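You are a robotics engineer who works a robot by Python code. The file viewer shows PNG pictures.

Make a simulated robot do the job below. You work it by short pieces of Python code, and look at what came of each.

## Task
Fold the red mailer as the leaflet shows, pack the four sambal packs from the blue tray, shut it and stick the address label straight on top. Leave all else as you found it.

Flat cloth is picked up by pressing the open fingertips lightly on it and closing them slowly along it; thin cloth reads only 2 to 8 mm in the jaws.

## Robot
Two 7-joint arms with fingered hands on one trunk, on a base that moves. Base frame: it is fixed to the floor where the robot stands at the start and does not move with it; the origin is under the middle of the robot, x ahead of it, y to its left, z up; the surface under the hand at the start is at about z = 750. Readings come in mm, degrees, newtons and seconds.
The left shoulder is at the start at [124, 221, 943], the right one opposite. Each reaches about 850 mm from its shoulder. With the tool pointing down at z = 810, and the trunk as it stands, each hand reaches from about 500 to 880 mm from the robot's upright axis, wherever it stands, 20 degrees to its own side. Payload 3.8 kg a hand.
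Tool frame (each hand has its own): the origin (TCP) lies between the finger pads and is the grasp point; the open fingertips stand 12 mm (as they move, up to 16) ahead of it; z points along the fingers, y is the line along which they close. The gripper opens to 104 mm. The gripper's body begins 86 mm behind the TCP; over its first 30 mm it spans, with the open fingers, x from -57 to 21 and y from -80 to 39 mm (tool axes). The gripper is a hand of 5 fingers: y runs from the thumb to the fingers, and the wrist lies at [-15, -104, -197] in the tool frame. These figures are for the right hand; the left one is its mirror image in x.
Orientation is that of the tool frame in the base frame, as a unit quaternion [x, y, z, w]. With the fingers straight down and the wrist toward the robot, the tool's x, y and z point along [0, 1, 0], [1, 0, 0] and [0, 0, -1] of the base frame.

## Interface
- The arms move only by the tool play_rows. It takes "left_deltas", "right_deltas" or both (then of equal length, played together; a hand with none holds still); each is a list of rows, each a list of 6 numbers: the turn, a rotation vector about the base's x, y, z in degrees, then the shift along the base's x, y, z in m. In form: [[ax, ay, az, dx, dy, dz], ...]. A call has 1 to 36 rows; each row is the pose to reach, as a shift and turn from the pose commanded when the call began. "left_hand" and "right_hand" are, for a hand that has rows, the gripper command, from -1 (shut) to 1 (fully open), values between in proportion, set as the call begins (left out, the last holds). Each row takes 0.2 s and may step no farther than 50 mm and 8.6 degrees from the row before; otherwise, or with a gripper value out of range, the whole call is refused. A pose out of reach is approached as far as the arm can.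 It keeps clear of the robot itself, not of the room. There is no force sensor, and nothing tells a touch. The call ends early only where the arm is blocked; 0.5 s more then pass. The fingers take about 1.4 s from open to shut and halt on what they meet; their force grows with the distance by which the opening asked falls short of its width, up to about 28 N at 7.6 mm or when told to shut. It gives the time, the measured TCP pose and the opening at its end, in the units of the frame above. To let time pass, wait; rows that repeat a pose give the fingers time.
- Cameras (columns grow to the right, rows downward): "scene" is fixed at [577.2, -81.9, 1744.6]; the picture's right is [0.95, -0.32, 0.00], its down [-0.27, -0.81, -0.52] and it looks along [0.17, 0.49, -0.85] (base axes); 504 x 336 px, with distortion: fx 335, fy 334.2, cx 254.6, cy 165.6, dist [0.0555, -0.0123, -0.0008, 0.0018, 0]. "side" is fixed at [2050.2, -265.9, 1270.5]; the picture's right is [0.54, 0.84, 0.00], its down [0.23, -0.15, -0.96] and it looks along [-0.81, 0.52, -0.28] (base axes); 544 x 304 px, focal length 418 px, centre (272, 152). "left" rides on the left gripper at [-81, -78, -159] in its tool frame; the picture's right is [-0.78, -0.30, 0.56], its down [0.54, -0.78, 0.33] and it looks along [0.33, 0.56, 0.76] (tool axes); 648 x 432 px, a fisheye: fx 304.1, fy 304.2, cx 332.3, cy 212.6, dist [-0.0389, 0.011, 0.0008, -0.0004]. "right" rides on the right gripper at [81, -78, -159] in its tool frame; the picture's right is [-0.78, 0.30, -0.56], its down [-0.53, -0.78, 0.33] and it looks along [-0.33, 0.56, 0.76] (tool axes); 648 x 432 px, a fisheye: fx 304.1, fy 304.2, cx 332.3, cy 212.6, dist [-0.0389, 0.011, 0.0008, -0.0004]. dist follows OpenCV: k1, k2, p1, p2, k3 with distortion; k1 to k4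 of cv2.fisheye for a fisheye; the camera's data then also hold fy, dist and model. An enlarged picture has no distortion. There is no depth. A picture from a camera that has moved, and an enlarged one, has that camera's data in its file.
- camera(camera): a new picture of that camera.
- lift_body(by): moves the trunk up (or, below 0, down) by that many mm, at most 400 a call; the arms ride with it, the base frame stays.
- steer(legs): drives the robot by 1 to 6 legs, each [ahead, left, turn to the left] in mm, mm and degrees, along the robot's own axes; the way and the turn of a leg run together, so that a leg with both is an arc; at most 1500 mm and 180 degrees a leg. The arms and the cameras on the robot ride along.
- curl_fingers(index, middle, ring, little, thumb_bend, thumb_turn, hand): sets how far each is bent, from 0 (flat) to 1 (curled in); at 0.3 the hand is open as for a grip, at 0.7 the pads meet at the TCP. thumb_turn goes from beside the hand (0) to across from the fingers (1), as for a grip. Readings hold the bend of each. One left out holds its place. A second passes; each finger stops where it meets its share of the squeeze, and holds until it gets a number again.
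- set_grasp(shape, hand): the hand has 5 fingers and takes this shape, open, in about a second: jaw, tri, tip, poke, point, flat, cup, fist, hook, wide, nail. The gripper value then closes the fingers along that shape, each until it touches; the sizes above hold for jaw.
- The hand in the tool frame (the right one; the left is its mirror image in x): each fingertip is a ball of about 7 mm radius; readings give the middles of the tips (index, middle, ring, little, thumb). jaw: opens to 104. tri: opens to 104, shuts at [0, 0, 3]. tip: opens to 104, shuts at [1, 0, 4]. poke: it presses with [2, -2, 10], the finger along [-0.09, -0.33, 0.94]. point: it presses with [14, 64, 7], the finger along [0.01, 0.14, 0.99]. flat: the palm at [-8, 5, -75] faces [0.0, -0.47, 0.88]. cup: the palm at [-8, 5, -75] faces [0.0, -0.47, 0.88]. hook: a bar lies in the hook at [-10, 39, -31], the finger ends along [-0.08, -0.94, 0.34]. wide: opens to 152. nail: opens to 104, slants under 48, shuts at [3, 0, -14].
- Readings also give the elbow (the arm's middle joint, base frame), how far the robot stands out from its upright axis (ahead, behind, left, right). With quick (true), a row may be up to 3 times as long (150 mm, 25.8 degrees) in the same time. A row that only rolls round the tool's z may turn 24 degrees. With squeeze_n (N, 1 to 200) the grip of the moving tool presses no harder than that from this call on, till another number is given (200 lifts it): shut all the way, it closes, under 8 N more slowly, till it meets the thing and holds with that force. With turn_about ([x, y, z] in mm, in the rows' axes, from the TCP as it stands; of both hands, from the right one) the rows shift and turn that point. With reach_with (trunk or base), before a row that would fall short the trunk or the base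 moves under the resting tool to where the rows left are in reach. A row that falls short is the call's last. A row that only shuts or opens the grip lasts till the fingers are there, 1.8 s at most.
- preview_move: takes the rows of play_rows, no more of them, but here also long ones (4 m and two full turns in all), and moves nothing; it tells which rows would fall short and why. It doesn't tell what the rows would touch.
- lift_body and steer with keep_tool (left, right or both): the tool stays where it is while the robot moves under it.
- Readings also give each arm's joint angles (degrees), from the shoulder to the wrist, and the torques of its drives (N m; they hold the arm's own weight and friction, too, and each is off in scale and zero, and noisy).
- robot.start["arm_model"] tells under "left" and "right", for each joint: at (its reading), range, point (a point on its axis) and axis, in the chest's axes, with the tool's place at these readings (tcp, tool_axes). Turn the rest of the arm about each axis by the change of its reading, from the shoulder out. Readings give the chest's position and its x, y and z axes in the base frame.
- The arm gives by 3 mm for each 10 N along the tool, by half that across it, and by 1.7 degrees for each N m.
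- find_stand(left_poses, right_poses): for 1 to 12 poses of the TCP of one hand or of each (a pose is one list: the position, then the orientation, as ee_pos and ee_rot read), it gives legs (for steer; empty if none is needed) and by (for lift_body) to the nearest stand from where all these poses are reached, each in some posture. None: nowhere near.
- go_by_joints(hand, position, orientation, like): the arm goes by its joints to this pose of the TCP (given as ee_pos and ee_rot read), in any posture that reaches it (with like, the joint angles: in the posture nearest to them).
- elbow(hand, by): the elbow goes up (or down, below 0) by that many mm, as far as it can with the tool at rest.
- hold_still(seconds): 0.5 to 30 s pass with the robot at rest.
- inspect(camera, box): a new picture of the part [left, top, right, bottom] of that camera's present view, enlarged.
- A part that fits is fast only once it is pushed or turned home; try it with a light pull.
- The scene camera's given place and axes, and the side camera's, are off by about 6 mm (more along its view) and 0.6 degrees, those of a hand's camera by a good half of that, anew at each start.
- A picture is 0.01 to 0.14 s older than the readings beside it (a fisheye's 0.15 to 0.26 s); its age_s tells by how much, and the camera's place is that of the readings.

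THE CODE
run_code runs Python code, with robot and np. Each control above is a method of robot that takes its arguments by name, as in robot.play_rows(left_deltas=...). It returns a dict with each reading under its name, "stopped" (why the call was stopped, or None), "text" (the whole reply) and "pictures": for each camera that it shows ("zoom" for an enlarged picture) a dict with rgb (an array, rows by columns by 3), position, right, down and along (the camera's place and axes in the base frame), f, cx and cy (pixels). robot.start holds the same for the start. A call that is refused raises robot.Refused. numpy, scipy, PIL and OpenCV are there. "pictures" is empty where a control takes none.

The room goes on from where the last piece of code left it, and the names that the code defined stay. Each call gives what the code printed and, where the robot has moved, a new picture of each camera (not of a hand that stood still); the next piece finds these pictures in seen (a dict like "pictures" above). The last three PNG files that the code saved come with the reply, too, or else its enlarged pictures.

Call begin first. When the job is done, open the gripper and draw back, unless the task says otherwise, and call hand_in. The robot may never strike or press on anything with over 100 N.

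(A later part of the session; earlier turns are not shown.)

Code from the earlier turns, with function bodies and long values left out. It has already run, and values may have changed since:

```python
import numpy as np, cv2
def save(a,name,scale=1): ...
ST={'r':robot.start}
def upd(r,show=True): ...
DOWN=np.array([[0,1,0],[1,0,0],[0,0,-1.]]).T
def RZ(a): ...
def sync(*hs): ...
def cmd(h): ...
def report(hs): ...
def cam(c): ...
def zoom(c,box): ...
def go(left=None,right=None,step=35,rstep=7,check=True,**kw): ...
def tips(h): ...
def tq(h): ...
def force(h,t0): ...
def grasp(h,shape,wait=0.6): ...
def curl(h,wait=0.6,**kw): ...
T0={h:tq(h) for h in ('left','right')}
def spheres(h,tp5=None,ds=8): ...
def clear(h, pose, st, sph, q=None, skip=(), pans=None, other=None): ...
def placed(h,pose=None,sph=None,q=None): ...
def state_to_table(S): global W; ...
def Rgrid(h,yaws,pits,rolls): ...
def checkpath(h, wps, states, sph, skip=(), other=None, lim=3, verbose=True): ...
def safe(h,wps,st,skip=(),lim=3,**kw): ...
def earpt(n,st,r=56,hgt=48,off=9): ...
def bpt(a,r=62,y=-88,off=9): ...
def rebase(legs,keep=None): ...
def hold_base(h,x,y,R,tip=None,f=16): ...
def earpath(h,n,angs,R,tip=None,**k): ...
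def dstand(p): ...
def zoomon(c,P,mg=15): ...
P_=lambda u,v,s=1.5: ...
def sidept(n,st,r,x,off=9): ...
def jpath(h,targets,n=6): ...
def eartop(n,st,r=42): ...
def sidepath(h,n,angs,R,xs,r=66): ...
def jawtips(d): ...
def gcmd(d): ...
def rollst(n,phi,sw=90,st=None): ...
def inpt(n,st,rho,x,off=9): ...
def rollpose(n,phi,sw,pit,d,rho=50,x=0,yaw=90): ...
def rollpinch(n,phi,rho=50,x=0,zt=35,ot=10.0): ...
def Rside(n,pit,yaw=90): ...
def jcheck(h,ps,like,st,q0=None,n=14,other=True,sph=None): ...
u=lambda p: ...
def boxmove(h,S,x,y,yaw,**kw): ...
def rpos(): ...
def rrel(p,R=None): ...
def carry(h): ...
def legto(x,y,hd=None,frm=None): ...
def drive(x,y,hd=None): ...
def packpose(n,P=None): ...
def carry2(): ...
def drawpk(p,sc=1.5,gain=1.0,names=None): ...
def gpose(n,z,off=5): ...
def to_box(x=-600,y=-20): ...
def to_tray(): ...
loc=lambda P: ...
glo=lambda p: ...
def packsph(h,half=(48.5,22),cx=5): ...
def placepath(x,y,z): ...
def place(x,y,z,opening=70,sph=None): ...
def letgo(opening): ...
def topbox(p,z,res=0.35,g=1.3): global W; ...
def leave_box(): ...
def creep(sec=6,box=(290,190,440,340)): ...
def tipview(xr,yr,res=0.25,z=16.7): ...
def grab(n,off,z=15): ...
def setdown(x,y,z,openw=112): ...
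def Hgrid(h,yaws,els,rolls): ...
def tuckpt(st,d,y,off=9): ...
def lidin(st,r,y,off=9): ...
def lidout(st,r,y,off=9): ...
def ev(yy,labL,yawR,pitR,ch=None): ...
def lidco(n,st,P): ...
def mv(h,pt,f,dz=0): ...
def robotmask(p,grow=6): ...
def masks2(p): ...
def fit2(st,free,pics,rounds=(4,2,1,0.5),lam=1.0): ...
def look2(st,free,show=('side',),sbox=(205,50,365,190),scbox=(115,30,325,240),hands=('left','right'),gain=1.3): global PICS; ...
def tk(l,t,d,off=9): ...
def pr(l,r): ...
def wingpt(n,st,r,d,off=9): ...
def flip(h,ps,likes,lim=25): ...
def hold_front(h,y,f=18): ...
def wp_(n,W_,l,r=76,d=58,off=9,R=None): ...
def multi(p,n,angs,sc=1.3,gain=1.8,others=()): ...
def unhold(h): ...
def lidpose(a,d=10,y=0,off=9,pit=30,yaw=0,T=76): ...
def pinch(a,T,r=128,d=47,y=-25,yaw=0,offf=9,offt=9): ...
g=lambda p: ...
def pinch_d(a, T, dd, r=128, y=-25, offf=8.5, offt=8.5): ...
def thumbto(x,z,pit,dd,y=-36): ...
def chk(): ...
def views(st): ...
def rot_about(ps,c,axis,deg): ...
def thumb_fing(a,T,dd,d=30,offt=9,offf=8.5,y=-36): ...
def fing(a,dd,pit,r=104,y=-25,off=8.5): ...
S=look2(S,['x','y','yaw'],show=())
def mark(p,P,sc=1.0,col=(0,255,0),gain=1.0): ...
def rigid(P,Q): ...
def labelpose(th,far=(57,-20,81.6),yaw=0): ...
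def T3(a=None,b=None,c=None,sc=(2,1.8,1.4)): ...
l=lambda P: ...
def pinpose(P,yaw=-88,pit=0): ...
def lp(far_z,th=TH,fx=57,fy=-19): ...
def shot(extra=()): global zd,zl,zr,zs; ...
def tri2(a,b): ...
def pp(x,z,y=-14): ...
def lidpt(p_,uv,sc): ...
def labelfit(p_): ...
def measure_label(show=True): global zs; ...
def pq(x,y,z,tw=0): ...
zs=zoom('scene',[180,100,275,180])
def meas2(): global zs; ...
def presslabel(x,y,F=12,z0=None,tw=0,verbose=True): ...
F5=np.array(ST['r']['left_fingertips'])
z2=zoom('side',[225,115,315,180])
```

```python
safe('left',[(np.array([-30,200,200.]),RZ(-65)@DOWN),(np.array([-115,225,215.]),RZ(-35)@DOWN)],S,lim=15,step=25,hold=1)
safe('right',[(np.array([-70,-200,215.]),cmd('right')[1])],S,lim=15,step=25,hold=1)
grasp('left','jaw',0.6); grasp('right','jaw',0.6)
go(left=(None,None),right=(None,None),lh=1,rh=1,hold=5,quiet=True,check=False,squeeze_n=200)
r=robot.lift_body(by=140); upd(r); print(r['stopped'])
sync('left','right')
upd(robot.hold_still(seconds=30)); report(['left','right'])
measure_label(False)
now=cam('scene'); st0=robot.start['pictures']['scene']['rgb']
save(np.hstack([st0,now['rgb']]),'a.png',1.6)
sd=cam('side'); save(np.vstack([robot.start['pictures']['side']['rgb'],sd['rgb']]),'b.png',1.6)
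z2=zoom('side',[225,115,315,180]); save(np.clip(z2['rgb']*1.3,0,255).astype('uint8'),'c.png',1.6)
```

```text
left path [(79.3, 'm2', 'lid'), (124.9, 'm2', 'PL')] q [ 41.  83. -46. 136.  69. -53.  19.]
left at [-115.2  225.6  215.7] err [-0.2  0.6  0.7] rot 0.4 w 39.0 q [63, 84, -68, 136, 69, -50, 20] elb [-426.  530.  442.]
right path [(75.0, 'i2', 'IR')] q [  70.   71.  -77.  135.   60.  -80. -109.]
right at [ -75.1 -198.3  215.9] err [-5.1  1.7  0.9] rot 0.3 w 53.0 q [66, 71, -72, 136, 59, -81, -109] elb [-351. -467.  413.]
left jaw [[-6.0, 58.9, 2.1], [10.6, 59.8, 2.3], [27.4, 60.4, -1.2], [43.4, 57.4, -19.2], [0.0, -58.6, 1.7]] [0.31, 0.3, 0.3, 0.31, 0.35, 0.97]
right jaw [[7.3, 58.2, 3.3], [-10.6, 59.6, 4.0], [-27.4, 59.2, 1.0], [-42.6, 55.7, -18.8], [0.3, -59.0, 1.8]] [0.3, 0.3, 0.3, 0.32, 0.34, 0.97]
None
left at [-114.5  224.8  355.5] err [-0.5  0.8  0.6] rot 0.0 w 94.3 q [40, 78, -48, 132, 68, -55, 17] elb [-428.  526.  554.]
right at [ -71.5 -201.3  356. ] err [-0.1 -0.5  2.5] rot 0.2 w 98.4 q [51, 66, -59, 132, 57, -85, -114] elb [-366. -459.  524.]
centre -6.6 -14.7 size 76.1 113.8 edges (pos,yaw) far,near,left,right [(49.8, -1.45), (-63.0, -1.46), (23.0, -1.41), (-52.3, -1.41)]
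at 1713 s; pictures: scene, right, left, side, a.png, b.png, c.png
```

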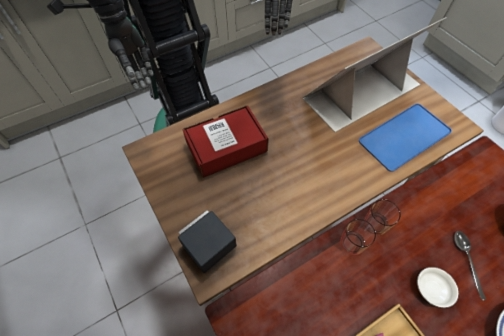

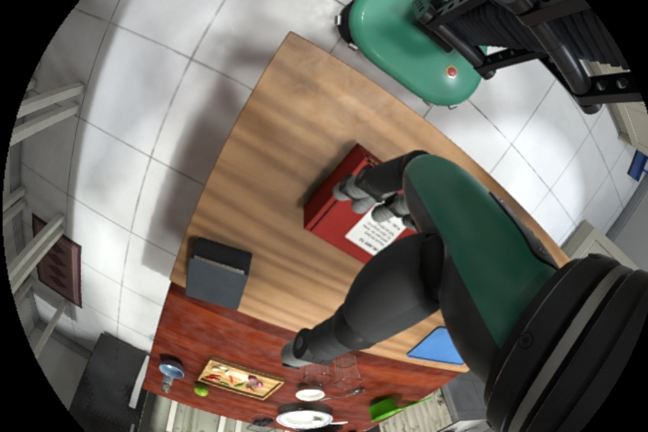

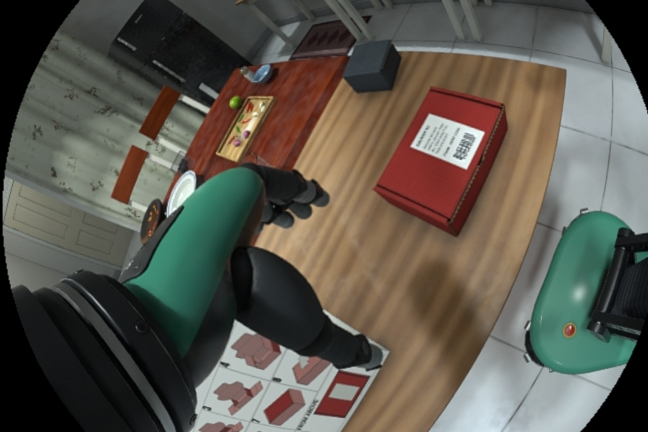

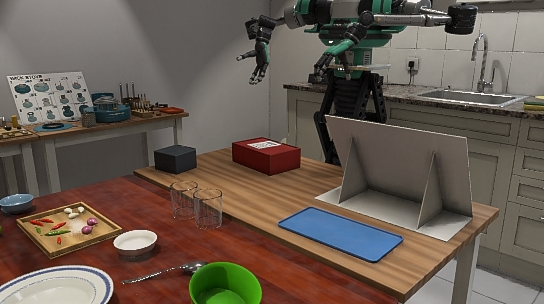

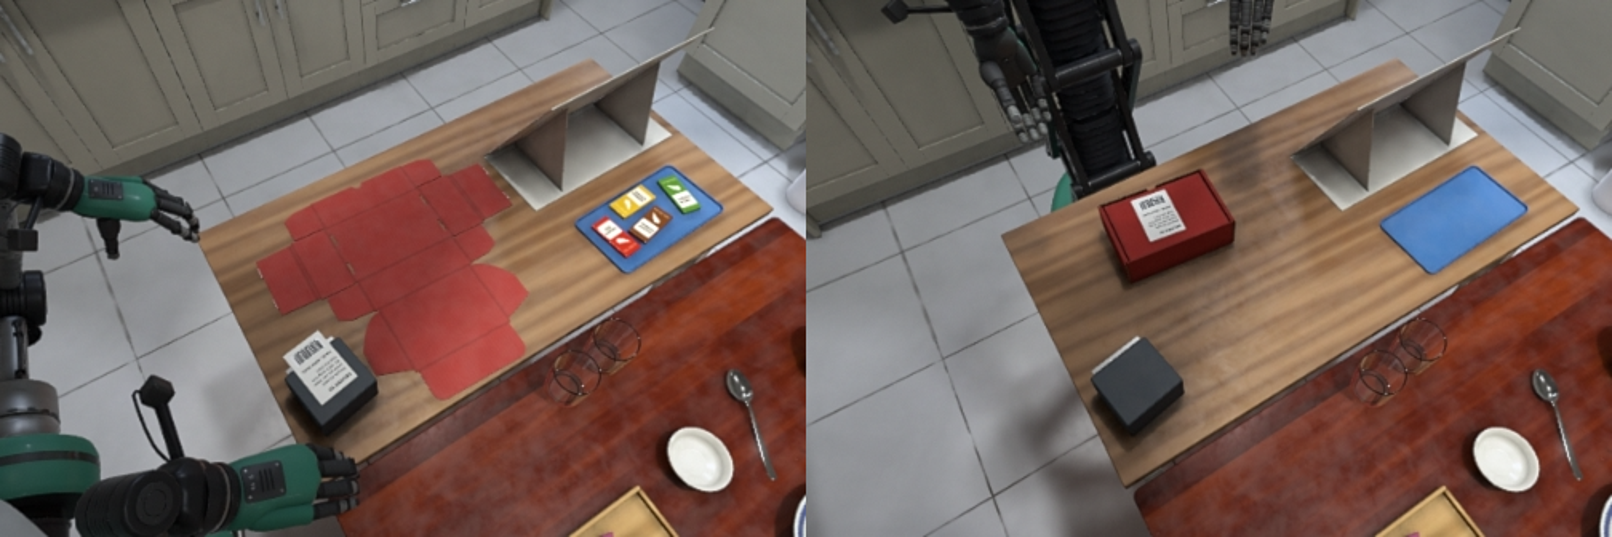

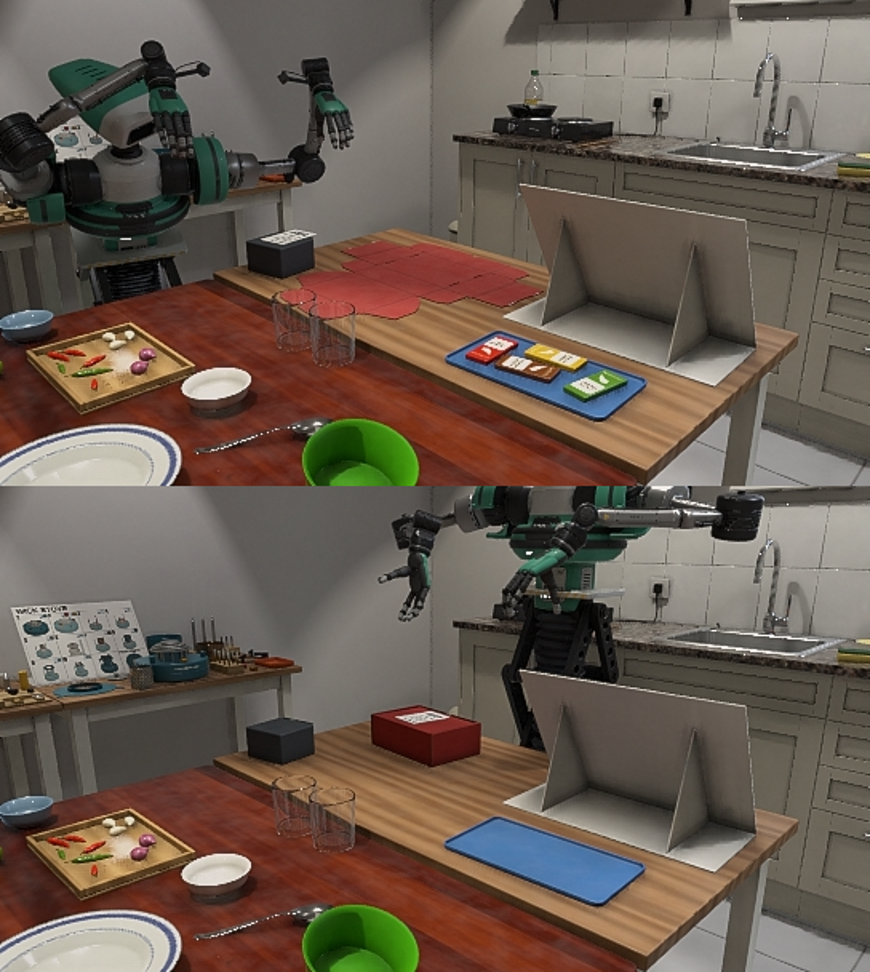

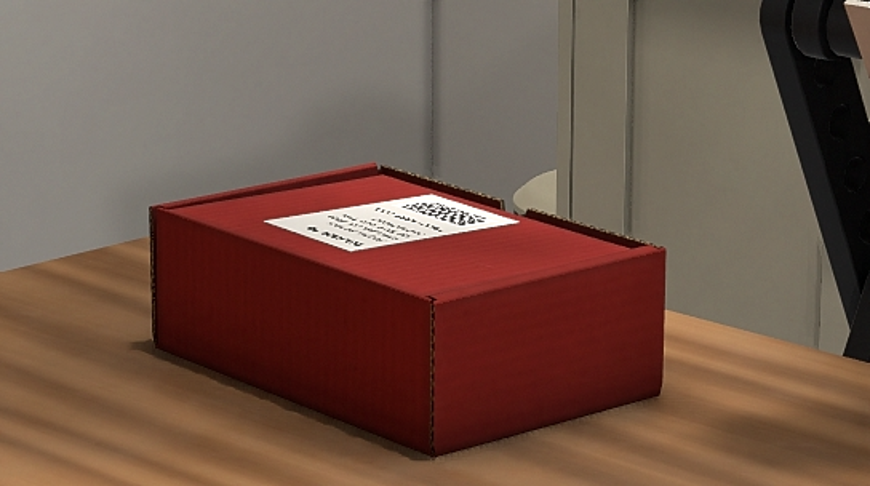

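Request:
hand_in()

```text
Handed in.
```

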